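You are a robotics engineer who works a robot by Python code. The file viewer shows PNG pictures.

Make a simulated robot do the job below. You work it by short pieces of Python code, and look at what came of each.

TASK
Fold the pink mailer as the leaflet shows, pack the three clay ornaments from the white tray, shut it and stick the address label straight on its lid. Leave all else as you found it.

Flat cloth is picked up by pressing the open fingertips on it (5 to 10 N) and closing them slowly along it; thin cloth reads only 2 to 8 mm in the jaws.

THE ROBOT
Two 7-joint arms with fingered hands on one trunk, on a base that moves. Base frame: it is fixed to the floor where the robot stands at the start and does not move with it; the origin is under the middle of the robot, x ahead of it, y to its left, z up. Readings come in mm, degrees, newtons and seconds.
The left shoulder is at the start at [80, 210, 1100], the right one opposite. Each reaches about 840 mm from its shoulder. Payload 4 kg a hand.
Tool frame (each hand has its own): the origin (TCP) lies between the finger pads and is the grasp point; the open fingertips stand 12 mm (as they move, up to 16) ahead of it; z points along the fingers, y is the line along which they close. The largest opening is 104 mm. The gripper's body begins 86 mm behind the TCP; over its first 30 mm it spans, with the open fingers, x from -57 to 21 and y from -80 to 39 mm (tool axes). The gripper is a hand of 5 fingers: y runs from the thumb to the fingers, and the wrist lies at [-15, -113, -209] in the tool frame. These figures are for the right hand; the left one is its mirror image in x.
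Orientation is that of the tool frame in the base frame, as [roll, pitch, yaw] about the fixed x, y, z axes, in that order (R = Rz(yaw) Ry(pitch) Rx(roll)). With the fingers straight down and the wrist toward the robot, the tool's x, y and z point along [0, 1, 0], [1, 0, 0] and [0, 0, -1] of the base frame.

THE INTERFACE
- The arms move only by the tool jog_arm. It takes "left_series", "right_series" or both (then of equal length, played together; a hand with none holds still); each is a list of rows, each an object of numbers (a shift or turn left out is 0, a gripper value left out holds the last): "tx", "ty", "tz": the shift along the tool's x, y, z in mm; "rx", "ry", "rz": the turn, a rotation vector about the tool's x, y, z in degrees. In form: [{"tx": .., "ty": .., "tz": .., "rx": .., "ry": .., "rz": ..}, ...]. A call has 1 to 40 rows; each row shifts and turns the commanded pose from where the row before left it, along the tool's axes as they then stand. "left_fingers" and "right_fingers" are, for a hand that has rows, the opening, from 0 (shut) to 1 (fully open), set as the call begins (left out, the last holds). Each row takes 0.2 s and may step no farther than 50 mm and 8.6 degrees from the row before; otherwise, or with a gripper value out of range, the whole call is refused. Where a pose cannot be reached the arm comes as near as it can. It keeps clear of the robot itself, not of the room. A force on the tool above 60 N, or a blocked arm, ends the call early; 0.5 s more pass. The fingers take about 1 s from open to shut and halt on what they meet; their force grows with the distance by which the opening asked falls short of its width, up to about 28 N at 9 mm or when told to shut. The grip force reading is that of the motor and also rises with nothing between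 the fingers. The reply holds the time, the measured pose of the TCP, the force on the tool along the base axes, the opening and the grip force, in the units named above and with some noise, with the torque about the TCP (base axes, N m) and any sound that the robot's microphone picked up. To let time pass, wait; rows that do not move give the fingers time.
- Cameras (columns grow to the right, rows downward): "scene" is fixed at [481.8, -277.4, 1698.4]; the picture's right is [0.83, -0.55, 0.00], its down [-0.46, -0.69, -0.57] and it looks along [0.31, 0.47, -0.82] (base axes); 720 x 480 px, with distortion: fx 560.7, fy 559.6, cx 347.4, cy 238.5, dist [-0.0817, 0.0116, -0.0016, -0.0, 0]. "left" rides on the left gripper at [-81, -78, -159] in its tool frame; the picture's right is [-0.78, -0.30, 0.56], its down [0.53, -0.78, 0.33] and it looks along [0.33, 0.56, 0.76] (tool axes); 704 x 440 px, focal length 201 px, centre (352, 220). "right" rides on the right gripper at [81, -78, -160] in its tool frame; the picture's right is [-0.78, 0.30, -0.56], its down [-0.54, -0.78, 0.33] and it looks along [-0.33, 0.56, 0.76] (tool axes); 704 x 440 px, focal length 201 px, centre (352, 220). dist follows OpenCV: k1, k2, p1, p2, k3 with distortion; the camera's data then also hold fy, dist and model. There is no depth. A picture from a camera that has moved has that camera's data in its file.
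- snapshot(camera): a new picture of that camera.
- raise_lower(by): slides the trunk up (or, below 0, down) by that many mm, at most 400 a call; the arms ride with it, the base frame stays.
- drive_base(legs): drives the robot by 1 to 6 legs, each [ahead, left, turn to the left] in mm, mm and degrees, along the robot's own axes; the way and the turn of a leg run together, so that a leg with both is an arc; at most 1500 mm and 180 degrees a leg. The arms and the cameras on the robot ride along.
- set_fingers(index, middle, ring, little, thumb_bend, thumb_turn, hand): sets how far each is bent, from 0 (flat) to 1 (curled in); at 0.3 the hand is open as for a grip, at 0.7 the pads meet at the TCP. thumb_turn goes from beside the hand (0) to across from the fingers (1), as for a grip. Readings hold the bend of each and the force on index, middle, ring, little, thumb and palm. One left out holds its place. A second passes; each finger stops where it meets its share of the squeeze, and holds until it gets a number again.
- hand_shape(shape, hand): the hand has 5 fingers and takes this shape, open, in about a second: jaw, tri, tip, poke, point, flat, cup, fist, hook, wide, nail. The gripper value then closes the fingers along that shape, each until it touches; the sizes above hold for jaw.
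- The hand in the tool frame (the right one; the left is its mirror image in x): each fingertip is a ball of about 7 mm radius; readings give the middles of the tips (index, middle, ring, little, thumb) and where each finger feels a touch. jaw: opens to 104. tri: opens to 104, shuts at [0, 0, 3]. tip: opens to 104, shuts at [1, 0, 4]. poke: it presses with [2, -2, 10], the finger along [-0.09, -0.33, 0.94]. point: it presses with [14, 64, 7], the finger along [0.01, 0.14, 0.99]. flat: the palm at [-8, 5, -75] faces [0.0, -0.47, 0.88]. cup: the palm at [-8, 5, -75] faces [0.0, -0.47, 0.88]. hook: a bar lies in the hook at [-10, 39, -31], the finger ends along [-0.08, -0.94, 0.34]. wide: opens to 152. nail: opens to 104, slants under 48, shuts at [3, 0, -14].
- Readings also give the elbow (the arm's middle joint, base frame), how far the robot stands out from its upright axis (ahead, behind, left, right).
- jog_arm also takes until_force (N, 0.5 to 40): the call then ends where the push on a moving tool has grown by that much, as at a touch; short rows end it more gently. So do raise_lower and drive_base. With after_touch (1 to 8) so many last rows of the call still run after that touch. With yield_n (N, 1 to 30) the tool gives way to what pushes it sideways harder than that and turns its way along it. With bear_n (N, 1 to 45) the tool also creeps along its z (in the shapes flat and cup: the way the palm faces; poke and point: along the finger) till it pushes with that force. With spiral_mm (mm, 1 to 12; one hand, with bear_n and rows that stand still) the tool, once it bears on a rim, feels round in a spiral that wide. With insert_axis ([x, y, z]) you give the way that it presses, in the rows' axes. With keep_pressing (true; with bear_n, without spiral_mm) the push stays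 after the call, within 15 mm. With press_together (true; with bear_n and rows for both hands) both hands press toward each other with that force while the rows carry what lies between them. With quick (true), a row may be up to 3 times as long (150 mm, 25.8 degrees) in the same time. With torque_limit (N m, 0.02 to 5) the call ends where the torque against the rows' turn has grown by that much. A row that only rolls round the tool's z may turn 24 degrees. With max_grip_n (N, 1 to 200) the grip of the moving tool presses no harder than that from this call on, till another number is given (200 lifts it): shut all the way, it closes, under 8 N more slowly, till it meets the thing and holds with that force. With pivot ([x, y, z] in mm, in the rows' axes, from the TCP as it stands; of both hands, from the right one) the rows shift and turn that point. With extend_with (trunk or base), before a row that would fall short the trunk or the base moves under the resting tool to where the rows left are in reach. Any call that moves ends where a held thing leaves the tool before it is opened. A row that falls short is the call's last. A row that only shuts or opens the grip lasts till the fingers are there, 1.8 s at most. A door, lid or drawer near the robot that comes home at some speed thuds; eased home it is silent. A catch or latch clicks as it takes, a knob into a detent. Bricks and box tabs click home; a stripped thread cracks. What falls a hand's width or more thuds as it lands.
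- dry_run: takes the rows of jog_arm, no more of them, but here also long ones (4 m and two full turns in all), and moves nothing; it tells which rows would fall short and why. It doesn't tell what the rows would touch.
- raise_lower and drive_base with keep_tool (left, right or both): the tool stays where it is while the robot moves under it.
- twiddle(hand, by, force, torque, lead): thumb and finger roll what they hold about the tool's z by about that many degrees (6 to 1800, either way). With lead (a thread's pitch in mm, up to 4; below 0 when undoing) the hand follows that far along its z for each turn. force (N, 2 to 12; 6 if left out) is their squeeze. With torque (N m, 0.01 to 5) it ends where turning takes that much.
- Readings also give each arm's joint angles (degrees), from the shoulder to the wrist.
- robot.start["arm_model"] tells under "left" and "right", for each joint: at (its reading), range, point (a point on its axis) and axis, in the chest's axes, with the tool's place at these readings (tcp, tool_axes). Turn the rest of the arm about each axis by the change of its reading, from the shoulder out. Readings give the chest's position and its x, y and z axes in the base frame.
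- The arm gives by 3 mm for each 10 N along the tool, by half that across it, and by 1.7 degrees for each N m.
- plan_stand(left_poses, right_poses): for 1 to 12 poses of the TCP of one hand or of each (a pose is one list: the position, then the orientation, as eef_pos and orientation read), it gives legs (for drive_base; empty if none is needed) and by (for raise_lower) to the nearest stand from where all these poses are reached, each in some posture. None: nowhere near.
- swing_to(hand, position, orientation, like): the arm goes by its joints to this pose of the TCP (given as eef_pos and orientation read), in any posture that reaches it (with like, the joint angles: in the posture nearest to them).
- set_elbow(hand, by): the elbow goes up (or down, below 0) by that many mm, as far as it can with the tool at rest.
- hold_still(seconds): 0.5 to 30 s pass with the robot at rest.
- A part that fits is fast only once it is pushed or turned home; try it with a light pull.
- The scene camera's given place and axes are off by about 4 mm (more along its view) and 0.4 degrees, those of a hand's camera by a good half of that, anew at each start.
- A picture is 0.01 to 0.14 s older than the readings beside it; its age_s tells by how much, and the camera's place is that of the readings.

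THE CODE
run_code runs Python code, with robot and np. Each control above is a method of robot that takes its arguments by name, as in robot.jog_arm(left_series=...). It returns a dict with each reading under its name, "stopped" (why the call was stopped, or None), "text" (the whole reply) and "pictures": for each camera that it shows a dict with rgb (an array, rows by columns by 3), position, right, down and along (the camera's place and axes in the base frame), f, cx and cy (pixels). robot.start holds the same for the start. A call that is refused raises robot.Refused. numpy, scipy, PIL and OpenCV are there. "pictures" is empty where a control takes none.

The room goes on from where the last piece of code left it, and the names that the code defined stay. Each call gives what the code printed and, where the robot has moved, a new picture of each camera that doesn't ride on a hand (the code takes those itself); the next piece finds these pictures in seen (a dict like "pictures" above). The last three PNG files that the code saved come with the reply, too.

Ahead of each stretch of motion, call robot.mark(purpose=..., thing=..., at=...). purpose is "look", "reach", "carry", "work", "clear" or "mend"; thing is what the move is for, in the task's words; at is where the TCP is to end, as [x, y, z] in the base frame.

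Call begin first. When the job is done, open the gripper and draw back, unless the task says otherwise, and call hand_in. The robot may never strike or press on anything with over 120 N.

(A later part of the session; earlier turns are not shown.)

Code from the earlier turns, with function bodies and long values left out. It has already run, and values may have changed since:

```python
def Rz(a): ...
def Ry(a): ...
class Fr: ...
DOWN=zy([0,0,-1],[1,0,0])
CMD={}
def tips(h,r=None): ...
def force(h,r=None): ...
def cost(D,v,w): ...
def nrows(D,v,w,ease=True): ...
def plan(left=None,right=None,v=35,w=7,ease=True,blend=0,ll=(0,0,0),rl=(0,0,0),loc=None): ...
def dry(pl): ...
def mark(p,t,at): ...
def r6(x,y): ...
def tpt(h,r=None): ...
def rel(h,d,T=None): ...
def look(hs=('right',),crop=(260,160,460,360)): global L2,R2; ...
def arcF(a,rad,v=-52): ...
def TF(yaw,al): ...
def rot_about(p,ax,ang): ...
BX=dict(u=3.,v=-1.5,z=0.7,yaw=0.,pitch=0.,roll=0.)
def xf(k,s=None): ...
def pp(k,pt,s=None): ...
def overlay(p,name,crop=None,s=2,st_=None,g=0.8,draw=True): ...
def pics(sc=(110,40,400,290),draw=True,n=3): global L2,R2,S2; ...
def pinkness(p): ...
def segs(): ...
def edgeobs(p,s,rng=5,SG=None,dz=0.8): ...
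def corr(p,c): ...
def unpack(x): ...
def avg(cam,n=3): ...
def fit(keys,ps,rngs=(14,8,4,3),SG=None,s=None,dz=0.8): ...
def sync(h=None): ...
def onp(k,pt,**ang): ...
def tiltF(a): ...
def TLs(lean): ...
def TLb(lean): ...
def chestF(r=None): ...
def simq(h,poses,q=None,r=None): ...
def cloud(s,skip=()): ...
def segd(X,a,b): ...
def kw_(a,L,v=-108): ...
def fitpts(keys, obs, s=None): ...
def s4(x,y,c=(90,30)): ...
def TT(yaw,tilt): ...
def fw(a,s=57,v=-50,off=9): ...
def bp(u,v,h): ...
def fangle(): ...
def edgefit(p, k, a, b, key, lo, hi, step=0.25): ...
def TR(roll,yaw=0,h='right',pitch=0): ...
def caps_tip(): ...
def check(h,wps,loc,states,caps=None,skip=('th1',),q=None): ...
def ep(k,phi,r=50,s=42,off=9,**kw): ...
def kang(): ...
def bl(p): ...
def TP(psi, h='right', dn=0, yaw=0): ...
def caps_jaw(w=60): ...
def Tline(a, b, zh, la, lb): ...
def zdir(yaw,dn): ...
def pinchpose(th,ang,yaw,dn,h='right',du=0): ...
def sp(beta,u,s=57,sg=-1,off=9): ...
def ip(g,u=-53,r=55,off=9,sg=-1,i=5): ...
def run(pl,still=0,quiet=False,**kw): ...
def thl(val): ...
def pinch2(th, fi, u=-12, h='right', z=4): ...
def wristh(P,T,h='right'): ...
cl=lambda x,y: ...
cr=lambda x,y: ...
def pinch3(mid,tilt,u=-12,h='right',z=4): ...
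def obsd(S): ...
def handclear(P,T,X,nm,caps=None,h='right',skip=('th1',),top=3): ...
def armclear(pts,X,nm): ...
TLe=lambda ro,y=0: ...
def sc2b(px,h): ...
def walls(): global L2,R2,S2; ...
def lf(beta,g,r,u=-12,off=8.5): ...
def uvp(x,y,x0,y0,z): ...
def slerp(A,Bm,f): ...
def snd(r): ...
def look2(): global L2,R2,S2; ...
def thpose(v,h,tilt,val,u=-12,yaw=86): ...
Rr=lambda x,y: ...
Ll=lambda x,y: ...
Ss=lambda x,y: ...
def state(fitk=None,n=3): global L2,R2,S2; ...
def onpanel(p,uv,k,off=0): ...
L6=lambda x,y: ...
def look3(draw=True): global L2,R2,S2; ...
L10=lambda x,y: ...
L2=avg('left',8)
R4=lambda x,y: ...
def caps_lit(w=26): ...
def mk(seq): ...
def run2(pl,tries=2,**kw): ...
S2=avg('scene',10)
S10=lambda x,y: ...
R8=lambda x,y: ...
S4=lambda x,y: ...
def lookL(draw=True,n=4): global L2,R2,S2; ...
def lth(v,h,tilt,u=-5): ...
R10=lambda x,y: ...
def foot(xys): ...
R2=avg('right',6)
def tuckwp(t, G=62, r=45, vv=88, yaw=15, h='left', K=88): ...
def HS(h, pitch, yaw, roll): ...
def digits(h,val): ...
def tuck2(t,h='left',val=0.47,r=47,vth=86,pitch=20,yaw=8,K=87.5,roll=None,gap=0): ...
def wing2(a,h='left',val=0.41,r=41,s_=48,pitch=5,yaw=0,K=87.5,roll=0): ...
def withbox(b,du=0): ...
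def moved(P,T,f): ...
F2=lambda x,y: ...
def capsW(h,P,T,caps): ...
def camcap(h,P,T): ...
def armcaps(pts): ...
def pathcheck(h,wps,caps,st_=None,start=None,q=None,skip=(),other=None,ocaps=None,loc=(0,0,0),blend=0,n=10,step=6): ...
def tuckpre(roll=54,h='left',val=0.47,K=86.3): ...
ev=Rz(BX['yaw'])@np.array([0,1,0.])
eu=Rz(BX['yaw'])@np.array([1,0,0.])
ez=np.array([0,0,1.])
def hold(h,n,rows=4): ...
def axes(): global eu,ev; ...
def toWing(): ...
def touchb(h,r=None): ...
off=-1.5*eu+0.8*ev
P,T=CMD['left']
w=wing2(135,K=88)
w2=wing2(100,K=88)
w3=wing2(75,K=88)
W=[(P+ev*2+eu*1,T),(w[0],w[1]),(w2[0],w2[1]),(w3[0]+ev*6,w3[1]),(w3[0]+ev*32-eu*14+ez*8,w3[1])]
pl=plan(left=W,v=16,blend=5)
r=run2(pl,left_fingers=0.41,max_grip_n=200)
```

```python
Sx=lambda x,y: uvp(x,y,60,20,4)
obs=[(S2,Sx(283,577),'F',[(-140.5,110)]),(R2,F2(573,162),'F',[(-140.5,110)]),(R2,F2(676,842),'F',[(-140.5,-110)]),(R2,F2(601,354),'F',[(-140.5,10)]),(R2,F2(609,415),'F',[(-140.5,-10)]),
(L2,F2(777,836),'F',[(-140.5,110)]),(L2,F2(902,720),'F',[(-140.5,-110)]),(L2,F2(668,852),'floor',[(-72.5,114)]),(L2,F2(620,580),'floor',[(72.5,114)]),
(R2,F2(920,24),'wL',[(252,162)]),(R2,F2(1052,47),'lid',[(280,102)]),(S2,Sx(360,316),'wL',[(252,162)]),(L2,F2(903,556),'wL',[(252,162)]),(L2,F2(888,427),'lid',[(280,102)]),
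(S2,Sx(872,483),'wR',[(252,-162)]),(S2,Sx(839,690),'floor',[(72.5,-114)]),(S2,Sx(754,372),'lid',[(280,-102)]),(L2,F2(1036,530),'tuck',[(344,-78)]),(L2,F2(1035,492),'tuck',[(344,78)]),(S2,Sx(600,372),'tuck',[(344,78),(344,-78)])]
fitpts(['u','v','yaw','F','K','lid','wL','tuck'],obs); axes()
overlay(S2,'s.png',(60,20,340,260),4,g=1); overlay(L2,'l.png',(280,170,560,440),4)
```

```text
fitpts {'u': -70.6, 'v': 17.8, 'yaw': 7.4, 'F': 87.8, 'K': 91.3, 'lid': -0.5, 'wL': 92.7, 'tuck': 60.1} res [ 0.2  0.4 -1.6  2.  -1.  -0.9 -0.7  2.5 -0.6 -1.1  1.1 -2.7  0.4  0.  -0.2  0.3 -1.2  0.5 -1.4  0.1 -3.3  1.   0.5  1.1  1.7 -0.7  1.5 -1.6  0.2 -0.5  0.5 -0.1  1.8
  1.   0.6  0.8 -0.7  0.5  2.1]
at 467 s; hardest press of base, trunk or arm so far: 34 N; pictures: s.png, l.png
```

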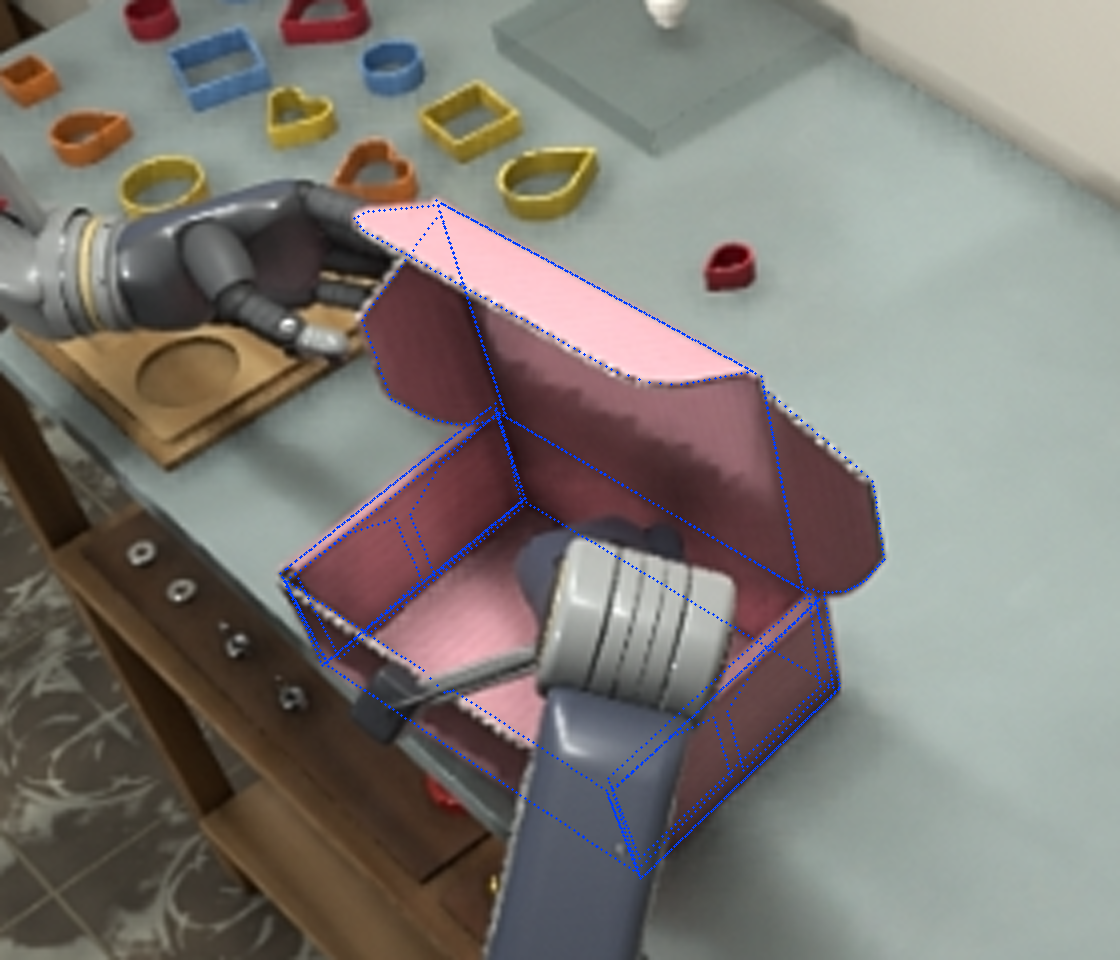

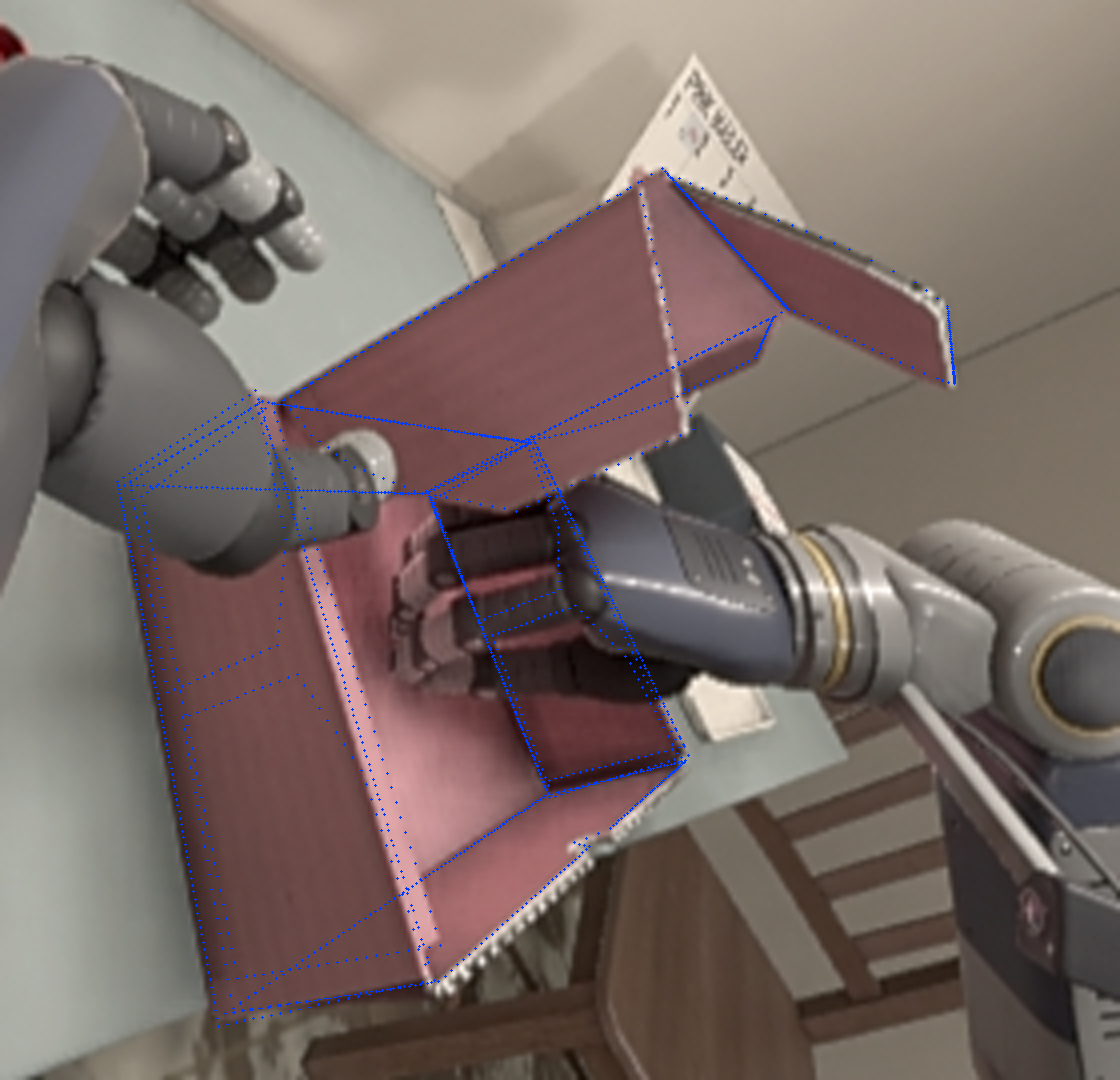

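```python
sync('right'); PR,TR_=CMD['right']; PL,TL_=CMD['left']
thL=np.array([0.2,-10.9,2.7])
THL=TT(-62,9); cL=bp(-14,16,16)
w0=wing2(0,'right',K=90,s_=41)
WR=[(PR+ez*45-eu*3,TR_),(PR+ez*108-eu*12-ev*10,TR_),(bp(0,-125,135),slerp(TR_,w0[1],0.45)),(bp(45,-195,125),slerp(TR_,w0[1],0.85)),(w0[0]-ev*48+eu*2+ez*4,w0[1]),(w0[0]-ev*36+eu*17,w0[1]),(w0[0]-ev*12+eu*12,w0[1])]
WL=[(bp(0,165,135),slerp(PL*0+TL_,THL,0.25)),(bp(-30,115,135),slerp(TL_,THL,0.7)),(bp(-22,45,120),THL),(cL-THL@thL+ez*55,THL),(cL-THL@thL,THL)]
print('right'); qR=pathcheck('right',WR,caps_jaw(29),blend=14,n=14)
print('left'); qL=pathcheck('left',WL,caps_jaw(20),blend=14,n=14,other=WR[-1])
pl=plan(left=WL,right=WR,v=30,w=7,blend=14); print(len(pl['left']))
def pairclear(pl,cl,cr):
    a=simq('left',pl['left']); b=simq('right',pl['right']); out=[]
    for (Pl,Tl),(Pr,Tr),ra,rb in zip(pl['left'],pl['right'],a,b):
        A=capsW('left',Pl,Tl,cl)+camcap('left',Pl,Tl)+armcaps(ra[2]); Bc=capsW('right',Pr,Tr,cr)+camcap('right',Pr,Tr)+armcaps(rb[2])
        out.append(min((round(segd(np.linspace(x[1],x[2],6),y[1],y[2]).min()-x[3]-y[3]),x[0],y[0]) for x in A for y in Bc))
    return out
print(pairclear(pl,caps_jaw(25),caps_jaw(29)))
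```

```text
right
[-73.  -7.   8.] [ 13.  45. -39.  81.  55. -76. -32.] e0 th1-tab -12
[-75.  -8.  43.] [ 12.  48. -38.  83.  56. -80. -29.] e0 li3-lid 15
[-82. -17. 107.] [ 12.  55. -35.  86.  59. -87. -23.] e0 b2-tuck 7
[-78. -37. 120.] [ 15.  55. -31.  84.  64. -89. -21.] e0 b2-tuck -4
[-76. -41. 121.] [ 15.  55. -30.  83.  65. -89. -20.] e0 b2-tuck -4
[-62. -85. 130.] [ 20.  52. -22.  77.  73. -89. -15.] e0 li3-wR 1
[ -54. -105.  134.] [ 21.  51. -19.  74.  76. -89. -12.] e0 li3-wR -4
[ -50. -112.  134.] [ 22.  50. -18.  72.  77. -89. -11.] e0 li2-wR -2
[ -28. -138.  130.] [ 23.  49. -13.  65.  82. -87.  -7.] e0 mi2-wR -1
[ -11. -158.  127.] [ 23.  48. -10.  59.  84. -85.  -3.] e0 ix1-wR 1
[   3. -168.  125.] [ 23.  48.  -9.  56.  86. -83.  -0.] e0 ix1-wR 13
[  54. -164.  117.] [ 19.  54.  -6.  40.  89. -77.  -0.] e0 th1-wR 24
[  59. -163.  116.] [ 19.  54.  -6.  39.  89. -76.  -0.] e0 th1-wR 25
[  71. -126.  111.] [ 15.  54.  -5.  38.  90. -72.   0.] e0 th1-wR 17
left
[-42. 183. 124.] [ 62.  38. -52.  82. 105. -56.  18.] e0 wr-mould 43
[-62. 182. 129.] [ 64.  40. -53.  84. 104. -61.  13.] e0 ix1-wL 45
[-93. 177. 135.] [ 66.  45. -54.  88. 102. -68.   6.] e0 ix1-wL 41
[-99. 165. 135.] [ 64.  48. -55.  90. 100. -70.   2.] e0 ix1-wL 29
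[-104.  153.  135.] [ 62.  51. -56.  92.  98. -71.  -1.] e0 ix1-wL 18
[-109.  141.  135.] [ 60.  55. -57.  94.  95. -72.  -4.] e0 ix2-wL 12
[-114.  128.  135.] [ 58.  58. -58.  96.  93. -72.  -6.] e0 mi2-wL 5
[-111.  112.  131.] [ 55.  61. -59.  97.  89. -72.  -7.] e0 mi3-wL -7
[-107.   93.  127.] [ 51.  65. -61.  98.  86. -71.  -7.] e0 li3-wL -8
[-101.   70.  122.] [ 46.  69. -64.  98.  81. -71.  -8.] e0 b2-tuck -3
[-97.  58. 116.] [ 43.  70. -65.  97.  78. -70.  -8.] e0 b2-tuck 1
[-82.  26.  77.] [ 38.  67. -69.  94.  73. -65.  -8.] e0 b2-wL 0
[-81.  23.  48.] [ 38.  63. -72.  93.  70. -62.  -9.] e0 wr-wL -0
[-81.  23.  42.] [ 38.  63. -73.  93.  70. -61. -10.] e0 wr-wL -1
20
[(142, 'th1', 'ix3'), (137, 'th1', 'ix3'), (139, 'ix1', 'ix3'), (140, 'ix1', 'ix2'), (149, 'ix1', 'ix2'), (157, 'ix1', 'ix2'), (163, 'ix1', 'ix1'), (170, 'ix1', 'ix1'), (177, 'ix1', 'ix1'), (186, 'ix1', 'ix1'), (193, 'ix1', 'ix1'), (195, 'ix1', 'ix1'), (195, 'ix2', 'ix1'), (194, 'ix2', 'ix1'), (194, 'ix2', 'ix1'), (181, 'ix2', 'th1'), (169, 'ix2', 'th1'), (167, 'ix3', 'th1'), (159, 'mi3', 'th1'), (148, 'mi3', 'th1')]
at 467 s; hardest press of base, trunk or arm so far: 34 N; pictures: none, as the robot has not moved
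```

```python
def TH(yaw,tilt,pitch=0): return Rz(BX['yaw'])@Ry(-pitch)@Rz(yaw)@Ry(-tilt)@DOWN
def clr(h,P,T,caps,X,nm,q=None,skip=(),arm=True):
    o=[]; cs=capsW(h,P,T,caps)+camcap(h,P,T)
    if arm: q,e,pts=simq(h,[(P,T)],q)[-1]; cs+=armcaps(pts)
    for n,a,b,rad in cs:
        if n in skip: continue
        d=segd(X,a,b)-rad; i=d.argmin(); o.append((round(d[i],1),n,nm[i]))
    return min(o)
X,nm=cloud(BX,skip=('floor','eFL','eKL','eFR','eKR'))
qh=np.array([38,63,-72,93,70,-62,-9.]); res=[]
for u in (-22,-14,-6):
  for v in (-10,5):
    for yw in (-55,-70,-85):
      for tl,pi in ((7,0),(7,10),(7,20),(15,10)):
        T=TH(yw,tl,pi); P=bp(u,v,10)-T@thL
        res.append((clr('left',P,T,caps_jaw(11),X,nm,qh),u,v,yw,tl,pi))
res.sort(reverse=True); [print(x) for x in res[:12]];
```

```text
((np.float64(17.0), 'th3', np.str_('F')), -6, 5, -55, 7, 10)
((np.float64(17.0), 'th3', np.str_('F')), -6, -10, -55, 7, 10)
((np.float64(16.5), 'wr', np.str_('wL')), -14, -10, -55, 7, 0)
((np.float64(16.5), 'th3', np.str_('F')), -14, -10, -70, 7, 10)
((np.float64(14.7), 'wr', np.str_('wL')), -6, -10, -85, 7, 20)
((np.float64(14.4), 'th3', np.str_('F')), -22, 5, -55, 7, 0)
((np.float64(14.4), 'th3', np.str_('F')), -22, -10, -55, 7, 0)
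((np.float64(13.1), 'wr', np.str_('wL')), -14, 5, -70, 7, 10)
((np.float64(12.2), 'th3', np.str_('F')), -14, 5, -70, 15, 10)
((np.float64(12.2), 'th3', np.str_('F')), -14, -10, -70, 15, 10)
((np.float64(11.3), 'th3', np.str_('F')), -14, -10, -85, 7, 20)
((np.float64(11.2), 'th3', np.str_('F')), -14, 5, -85, 7, 20)
at 467 s; hardest press of base, trunk or arm so far: 34 N; pictures: none, as the robot has not moved
```

```python
THL=TH(-57,7,10); cL=bp(-8,-6,14.5); PH=cL-THL@thL
T2=TH(62,9,22)
WR=[(PR+ez*30-eu*2,slerp(TR_,T2,0.15)),(PR+ez*72-eu*12,slerp(TR_,T2,0.6)),(PR+ez*108-eu*24-ev*14,T2),(bp(-30,-135,128),slerp(T2,w0[1],0.4)),(bp(25,-205,122),slerp(T2,w0[1],0.85)),(w0[0]-ev*52+eu*0+ez*4,w0[1]),(w0[0]-ev*38+eu*17,w0[1]),(w0[0]-ev*12+eu*12,w0[1])]
T3=TH(-57,7,26)
WL=[(bp(-15,170,130),slerp(TL_,T3,0.25)),(bp(-55,120,128),slerp(TL_,T3,0.65)),(bp(-45,35,118),T3),(bp(-22,-6,92),TH(-57,7,20)),(PH+ez*42-eu*2,TH(-57,7,13)),(PH,THL)]
print('right'); qR=pathcheck('right',WR,caps_jaw(20),blend=14,n=14)
print('left'); qL=pathcheck('left',WL,caps_jaw(12),blend=14,n=14,other=WR[-1])
pl=plan(left=WL,right=WR,v=30,w=7,blend=14); print(len(pl['left']))
print(min(pairclear(pl,caps_jaw(25),caps_jaw(29))))
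```

```text
right
[-73.  -7.   8.] [ 13.  45. -39.  81.  55. -76. -32.] e0 th1-tab -9
[-77.  -8.  49.] [ 14.  46. -39.  88.  54. -78. -31.] e0 th3-F 24
[-94. -28. 115.] [ 20.  43. -38. 103.  53. -77. -35.] e0 kn-tuck 26
[-92. -44. 119.] [ 22.  43. -35. 102.  58. -79. -33.] e0 kn-tuck 21
[-90. -62. 121.] [ 23.  42. -31.  99.  62. -80. -31.] e0 kn-tuck 25
[-86. -92. 125.] [ 26.  42. -27.  95.  70. -82. -27.] e0 th1-oR 32
[ -66. -136.  126.] [ 29.  42. -20.  82.  80. -84. -17.] e0 ri2-wR 37
[ -56. -146.  125.] [ 29.  42. -18.  78.  82. -84. -14.] e0 ri2-wR 34
[ -46. -156.  125.] [ 29.  43. -17.  73.  84. -84. -11.] e0 mi2-wR 34
[ -19. -180.  122.] [ 29.  44. -13.  63.  89. -82.  -2.] e0 ix1-wR 32
[   7. -178.  120.] [ 26.  47. -12.  56.  90. -80.  -0.] e0 ix1-wR 26
[  19. -176.  119.] [ 25.  48. -12.  52.  91. -79.  -0.] e0 ix1-wR 29
[  53. -169.  116.] [ 22.  53. -11.  41.  93. -76.  -0.] e0 th1-wR 31
[  71. -126.  111.] [ 16.  54. -10.  38.  93. -70.   0.] e0 th1-wR 26
left
[-42. 183. 124.] [ 62.  38. -52.  82. 105. -56.  18.] e0 wr-mould 43
[-70. 184. 127.] [ 66.  38. -54.  88. 101. -60.  13.] e0 ix1-wL 51
[-112.  177.  130.] [ 72.  39. -56.  99.  95. -65.   4.] e0 ix1-wL 51
[-121.  162.  129.] [ 72.  40. -58. 104.  90. -65.   0.] e0 ix1-wL 44
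[-130.  147.  129.] [ 72.  42. -60. 109.  84. -65.  -3.] e0 ix2-wL 43
[-138.  132.  128.] [ 71.  44. -62. 115.  78. -64.  -5.] e0 mi2-wL 41
[-135.  109.  126.] [ 66.  47. -65. 118.  68. -63.  -4.] e0 ri2-wL 26
[-130.   88.  123.] [ 61.  50. -67. 120.  59. -62.  -3.] e0 li3-wL 16
[-128.   79.  122.] [ 58.  51. -68. 120.  55. -62.  -2.] e0 li1-wL 18
[-109.   33.  108.] [ 44.  56. -72. 117.  40. -64.   2.] e0 th1-F 39
[-97.  16.  97.] [ 40.  57. -71. 112.  41. -64.   3.] e0 kn-tuck 37
[-79.   4.  70.] [ 36.  58. -71. 104.  45. -62.   2.] e0 th3-F 32
[-73.   2.  43.] [ 35.  56. -72. 100.  47. -60.  -0.] e0 th3-F 23
[-72.   3.  19.] [ 35.  54. -73.  97.  47. -58.  -2.] e0 th1-floor 5
23
(131, 'mi3', 'th1')
at 467 s; hardest press of base, trunk or arm so far: 34 N; pictures: none, as the robot has not moved
```

```python
mark('reach','right wing of the lid; the left hand to hold the floor',WR[-1][0])
r=run2(pl,left_fingers=0.06); snd(r)
if not r['stopped']:
    mark('work','pink mailer, hold it down',PH-ez*4)
    hold('left',26,rows=6); print(touchb('left'))
pics(sc=(60,20,340,260))
```

```text
t 472.4 stopped: None | base [123.4, 329.2, 13.0] chest z 1098.5
  TEXT ['left_touch: [-, -, -, -, [-2.6, -14.9, 11.6]]', "left joints allow a turn about the tool's z of: [170.0, -220.0]", "right joints allow a turn about the tool's z of: [70.0, -30.0]", 'hardest press of base, trunk or arm so far: 34 N']
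  left P [-69.3   1.7  17.7] cmd-P [-2.5  0.9  1.7] dang 0.5 F [-0.2 -0.1  2.8] w 5.0 ff [0.0, 0.0, 0.0, 0.0, 1.8, 0.0] 
     q [35.6, 54.7, -73.9, 97.5, 47.1, -58.1, -1.3] idx [-66.6 -10.2  14.9] thumb [-74.6  10.3  12.6]
  right P [  72.  -127.8  101.7] cmd-P [-1.1  1.5  9.7] dang 0.6 F [ 0.1 -0.3  0.2] w 6.4 ff [0.0, 0.0, 0.1, 0.1, 0.1, 0.1] 
     q [16.1, 53.3, -9.2, 38.4, 92.4, -71.0, 0.2] idx [  82.5 -122.1  107.1] thumb [  60.  -125.7  101.2]
hold left [-5.2  4.8 28.2] None
[None, None, None, None, array([-7.5, -5.6,  2.6])]
at 474 s; hardest press of base, trunk or arm so far: 34 N; pictures: scene, s.png, l.png, r.png
```

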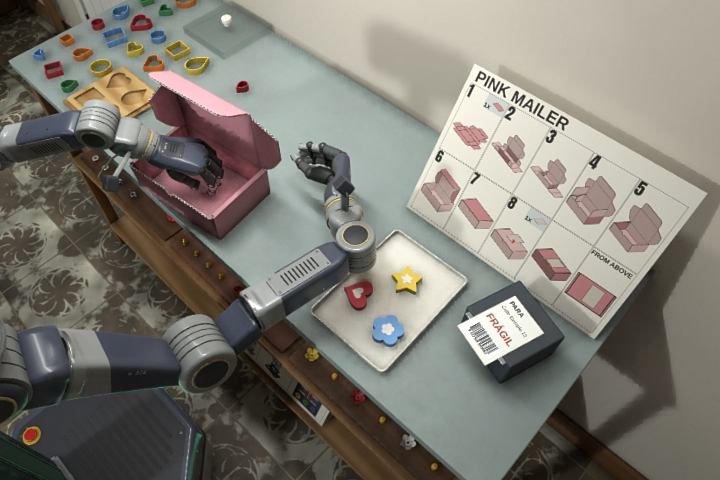

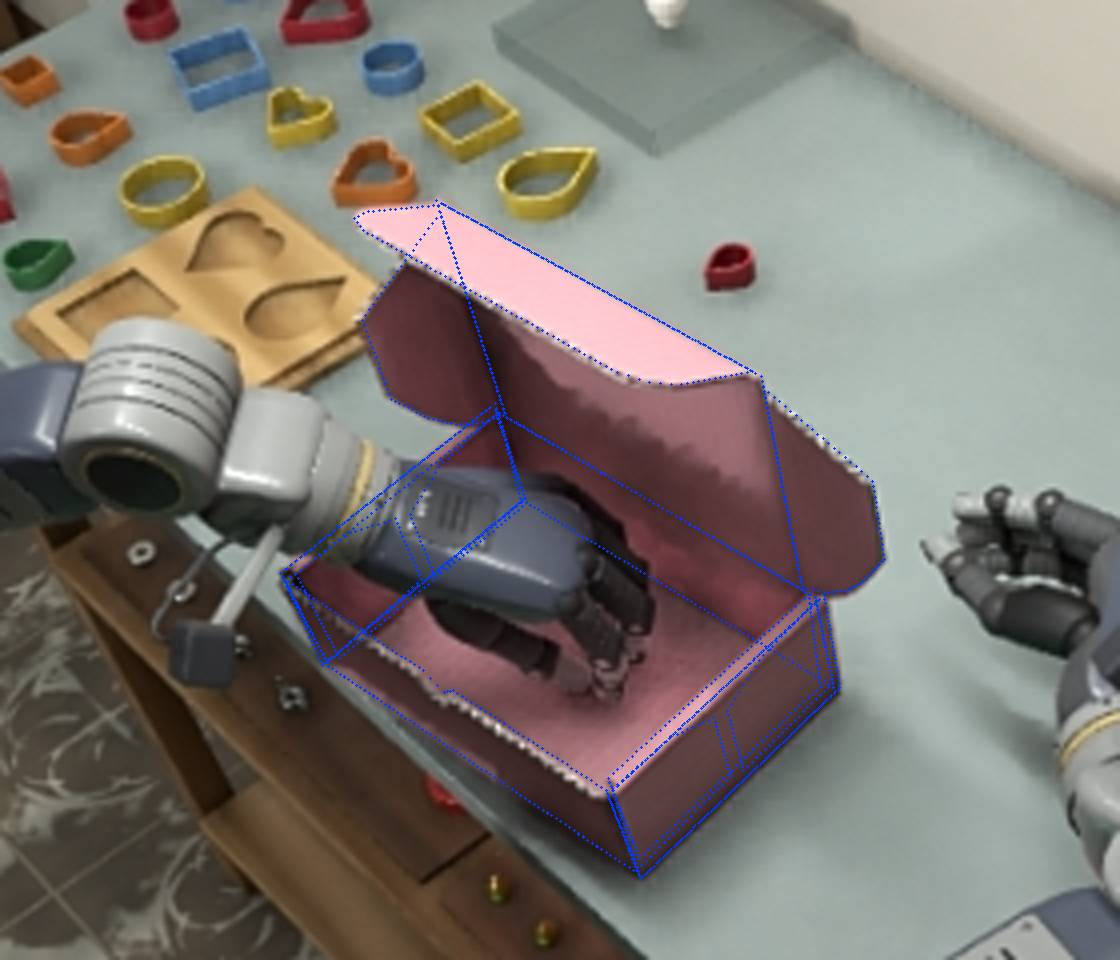

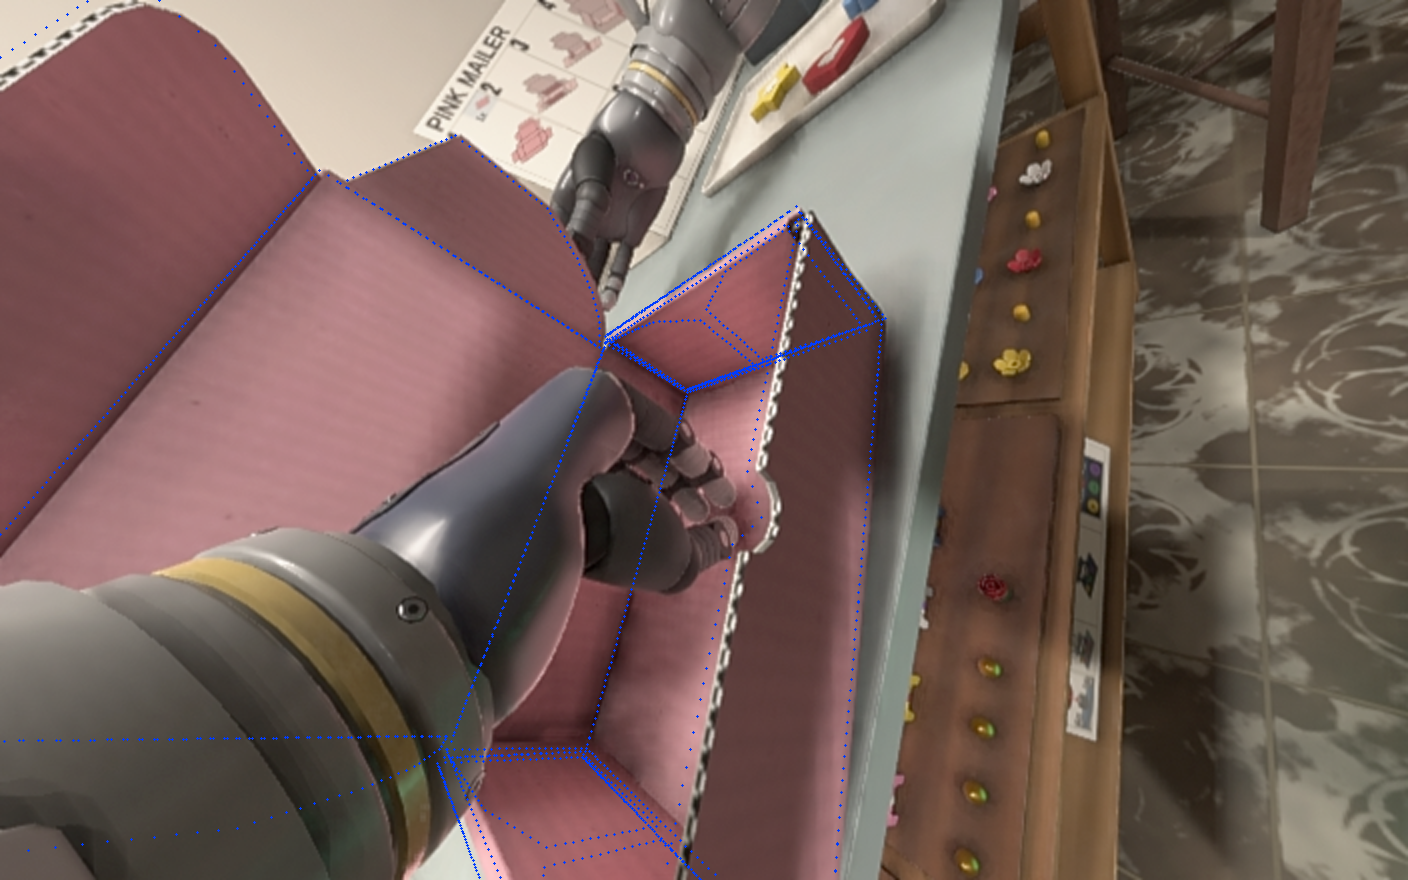

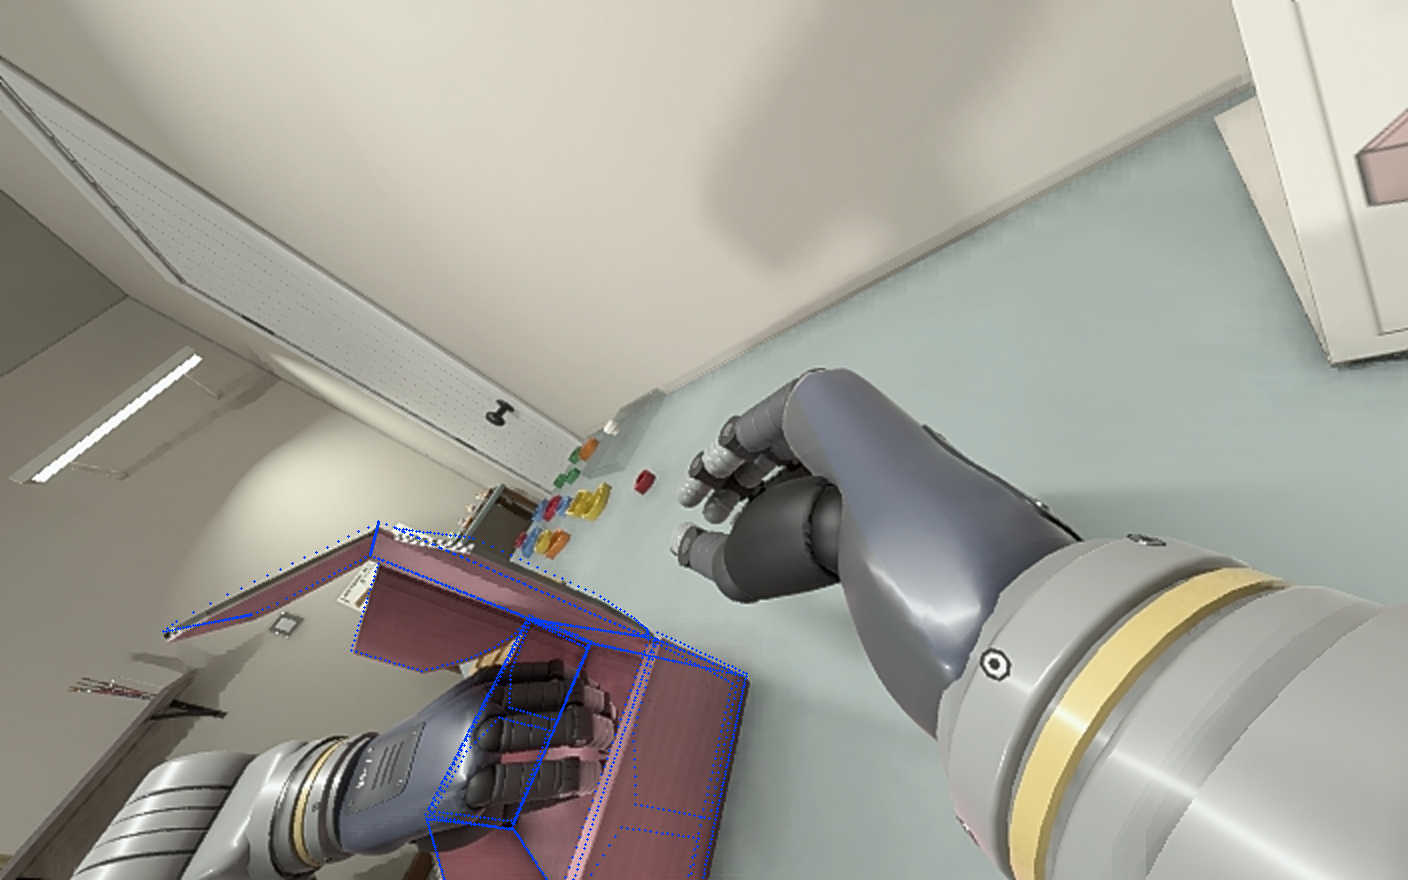

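```python
sync('right'); BX.update(F=86)
W=[]
for a,K in ((-12,90.5),(0,91),(15,91.5),(30,91.5),(45,91.5),(60,91.5),(75,91),(90,91),(105,91),(120,91),(138,91)):
    W.append(wing2(a,'right',K=K,s_=43,pitch=7))
check('right',W[1::3],(0,0,0),[dict(wR=a) for a in (0,45,90,138)],caps=caps_jaw(29))
mark('work','right wing of the lid, fold',W[-1][0])
pl=plan(right=W,v=11,blend=3); pl['right']=[pl['right'][0]]+pl['right']
r=run2(pl,right_fingers=0.41); snd(r)
print(touchb('right'),force('left'),bl(tips('right')).round(1))
BX.update(wR=135)
pics(sc=(60,20,340,260))
```

```text
[  56. -116.  114.] [ 16.  50. -11.  46.  90. -69.   5.] e0 | th2-wR 2 th3-wR 20 mi1-wR 59 | wh-tray 47, fore-tray 59
[  22. -115.  113.] [ 19.  44. -12.  58.  88. -70.  10.] e0 | th2-wR 13 th3-wR 33 ri1-oR 38 | wh-tray 47, fore-tab 55
[  2. -91. 113.] [ 18.  39. -13.  66.  86. -68.  14.] e0 | ix1-lid 11 mi1-lid 11 ri1-oR 12 | fore-tab 55, wh-tray 55
[  4. -57. 113.] [ 14.  39. -14.  67.  85. -63.  15.] e0 | li1-oR 15 ri1-lid 16 th2-wR 16 | fore-tab 54, wh-tab 58
t 477.4 stopped: None | base [123.4, 329.1, 13.0] chest z 1098.2
  TEXT ['left_still pressing with: 26', 'left_touch: [-, -, -, -, [-2.7, -14.8, 11.5]]', 'right_touch: [-, -, -, -, [1.5, -27.5, 7.5]]', "right joints allow a turn about the tool's z of: [110.0, -70.0]", 'hardest press of base, trunk or arm so far: 34 N']
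  right P [  3.8 -57.9 113.5] cmd-P [ 0.5  1.  -0.2] dang 0.5 F [-0.8 -2.4  0.7] w 44.2 ff [0.0, 0.1, 0.0, 0.0, 2.0, 0.1] 
     q [14.8, 38.1, -14.8, 67.5, 85.8, -63.6, 14.9] idx [ 30.5 -49.3 119.6] thumb [-29.1 -59.6 114.4]
[None, None, None, None, array([ 36.4, -77.2, 114.1])] [-0.1  1.5 25.2] [[  91.5  -79.6  119.6]
 [  92.4  -81.9  101.9]
 [  92.8  -87.3   86.6]
 [  94.6 -101.1   73.3]
 [  31.1  -82.1  114.4]]
at 478 s; hardest press of base, trunk or arm so far: 34 N; pictures: scene, s.png, l.png, r.png
```

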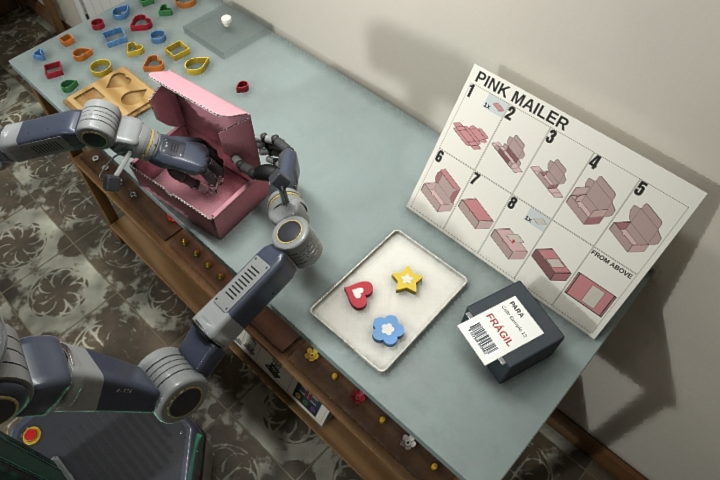

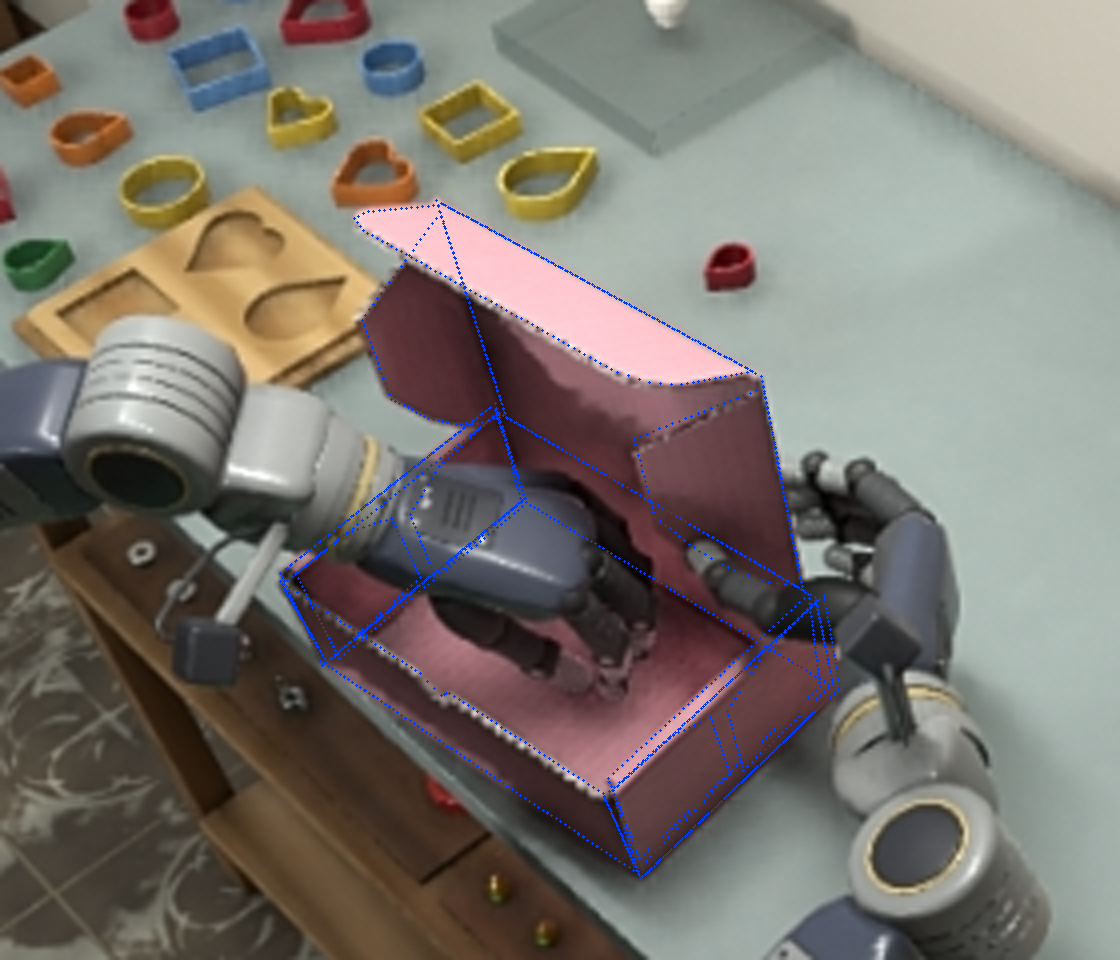

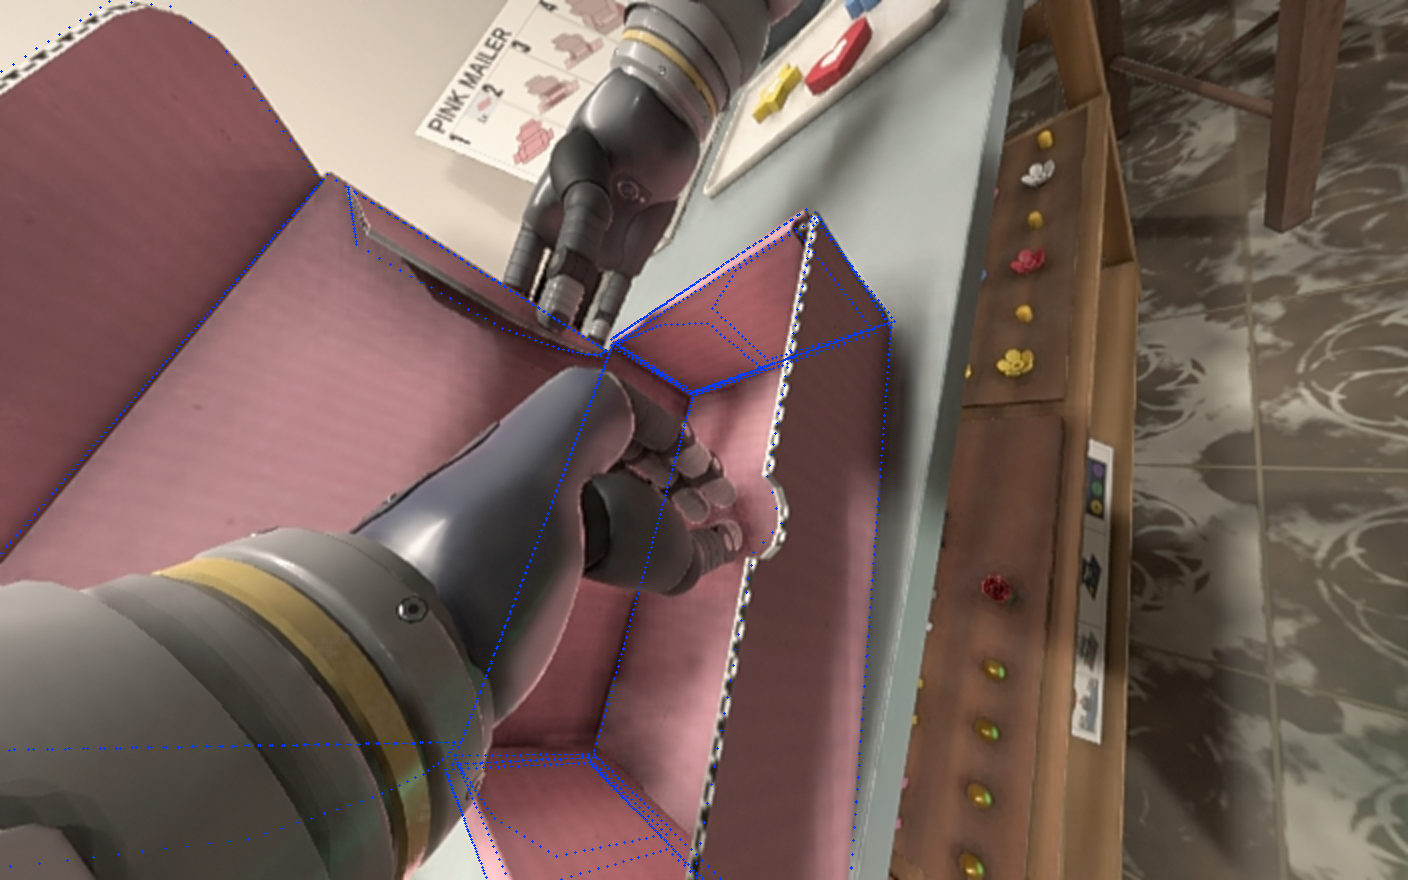

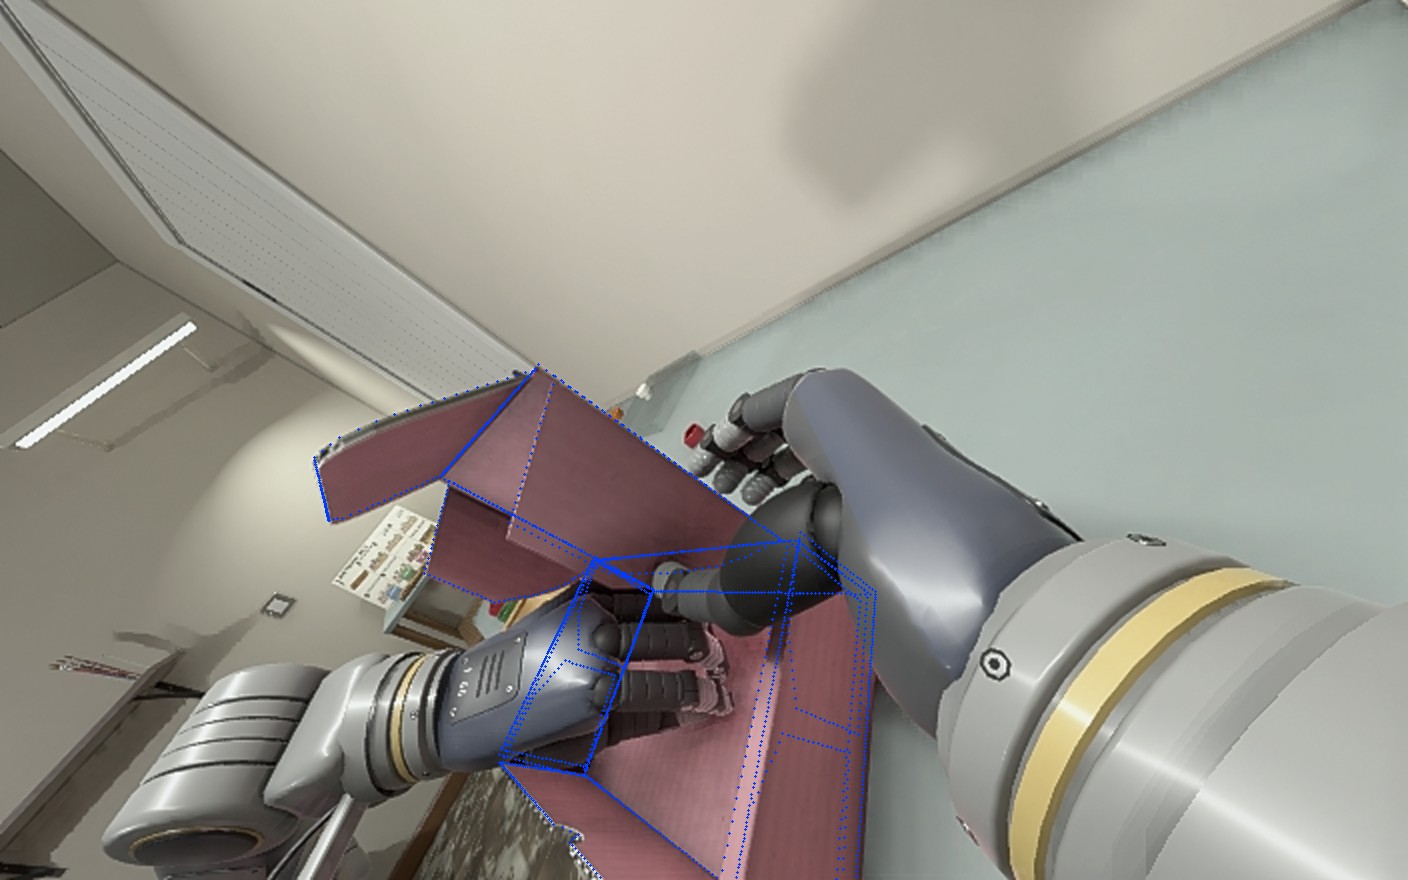

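```python
P,T=CMD['right']
mark('work','right wing of the lid, pinch the crease',P+ev*11+eu*13)
r=run(plan(right=[(P+ev*11+eu*13,T)],v=4),still=4,right_fingers=0.04,max_grip_n=12); snd(r)
print(touchb('right'),force('left'),bl(tips('right')).round(1))
BX.update(wR=175)
pics(sc=(60,20,340,260))
overlay(S2,'s.png',(290,200,590,400),4,g=1,draw=False)
```

```text
t 480.0 stopped: None | base [123.4, 329.2, 13.0] chest z 1098.3
  TEXT ['left_still pressing with: 26', 'left_touch: [-, -, -, -, [-3.6, -13.2, 12.4]]', 'right_touch: [[5.7, 1.2, 3.1], [-10.5, 0.4, 3.2], [-27.1, 1.3, 0.6], -, [1.5, -7.1, 1.5]]', "right joints allow a turn about the tool's z of: [110.0, -60.0]", 'hardest press of base, trunk or arm so far: 34 N']
  right P [ 16.5 -44.7 114.1] cmd-P [-0.7  0.4 -0.8] dang 0.3 F [1.3 0.3 0.8] w 8.1 ff [5.3, 1.4, 2.0, 0.1, 7.3, 0.0] 
     q [12.6, 40.0, -14.7, 64.4, 86.0, -61.5, 14.0] idx [ 21.3 -40.  119.7] thumb [  4.8 -44.3 114.7]
[array([ 79.5, -69.4, 119.4]), array([ 78.7, -71.3, 103.3]), array([ 79.7, -75.8,  87.1]), None, array([ 71.2, -71.5, 115.4])] [-1.5  2.9 27.4] [[ 83.7 -69.2 119.7]
 [ 84.3 -71.4 103.1]
 [ 83.7 -76.2  87.3]
 [ 83.2 -90.2  73.7]
 [ 66.7 -71.3 114.7]]
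at 480 s; hardest press of base, trunk or arm so far: 34 N; pictures: scene, l.png, r.png, s.png
```

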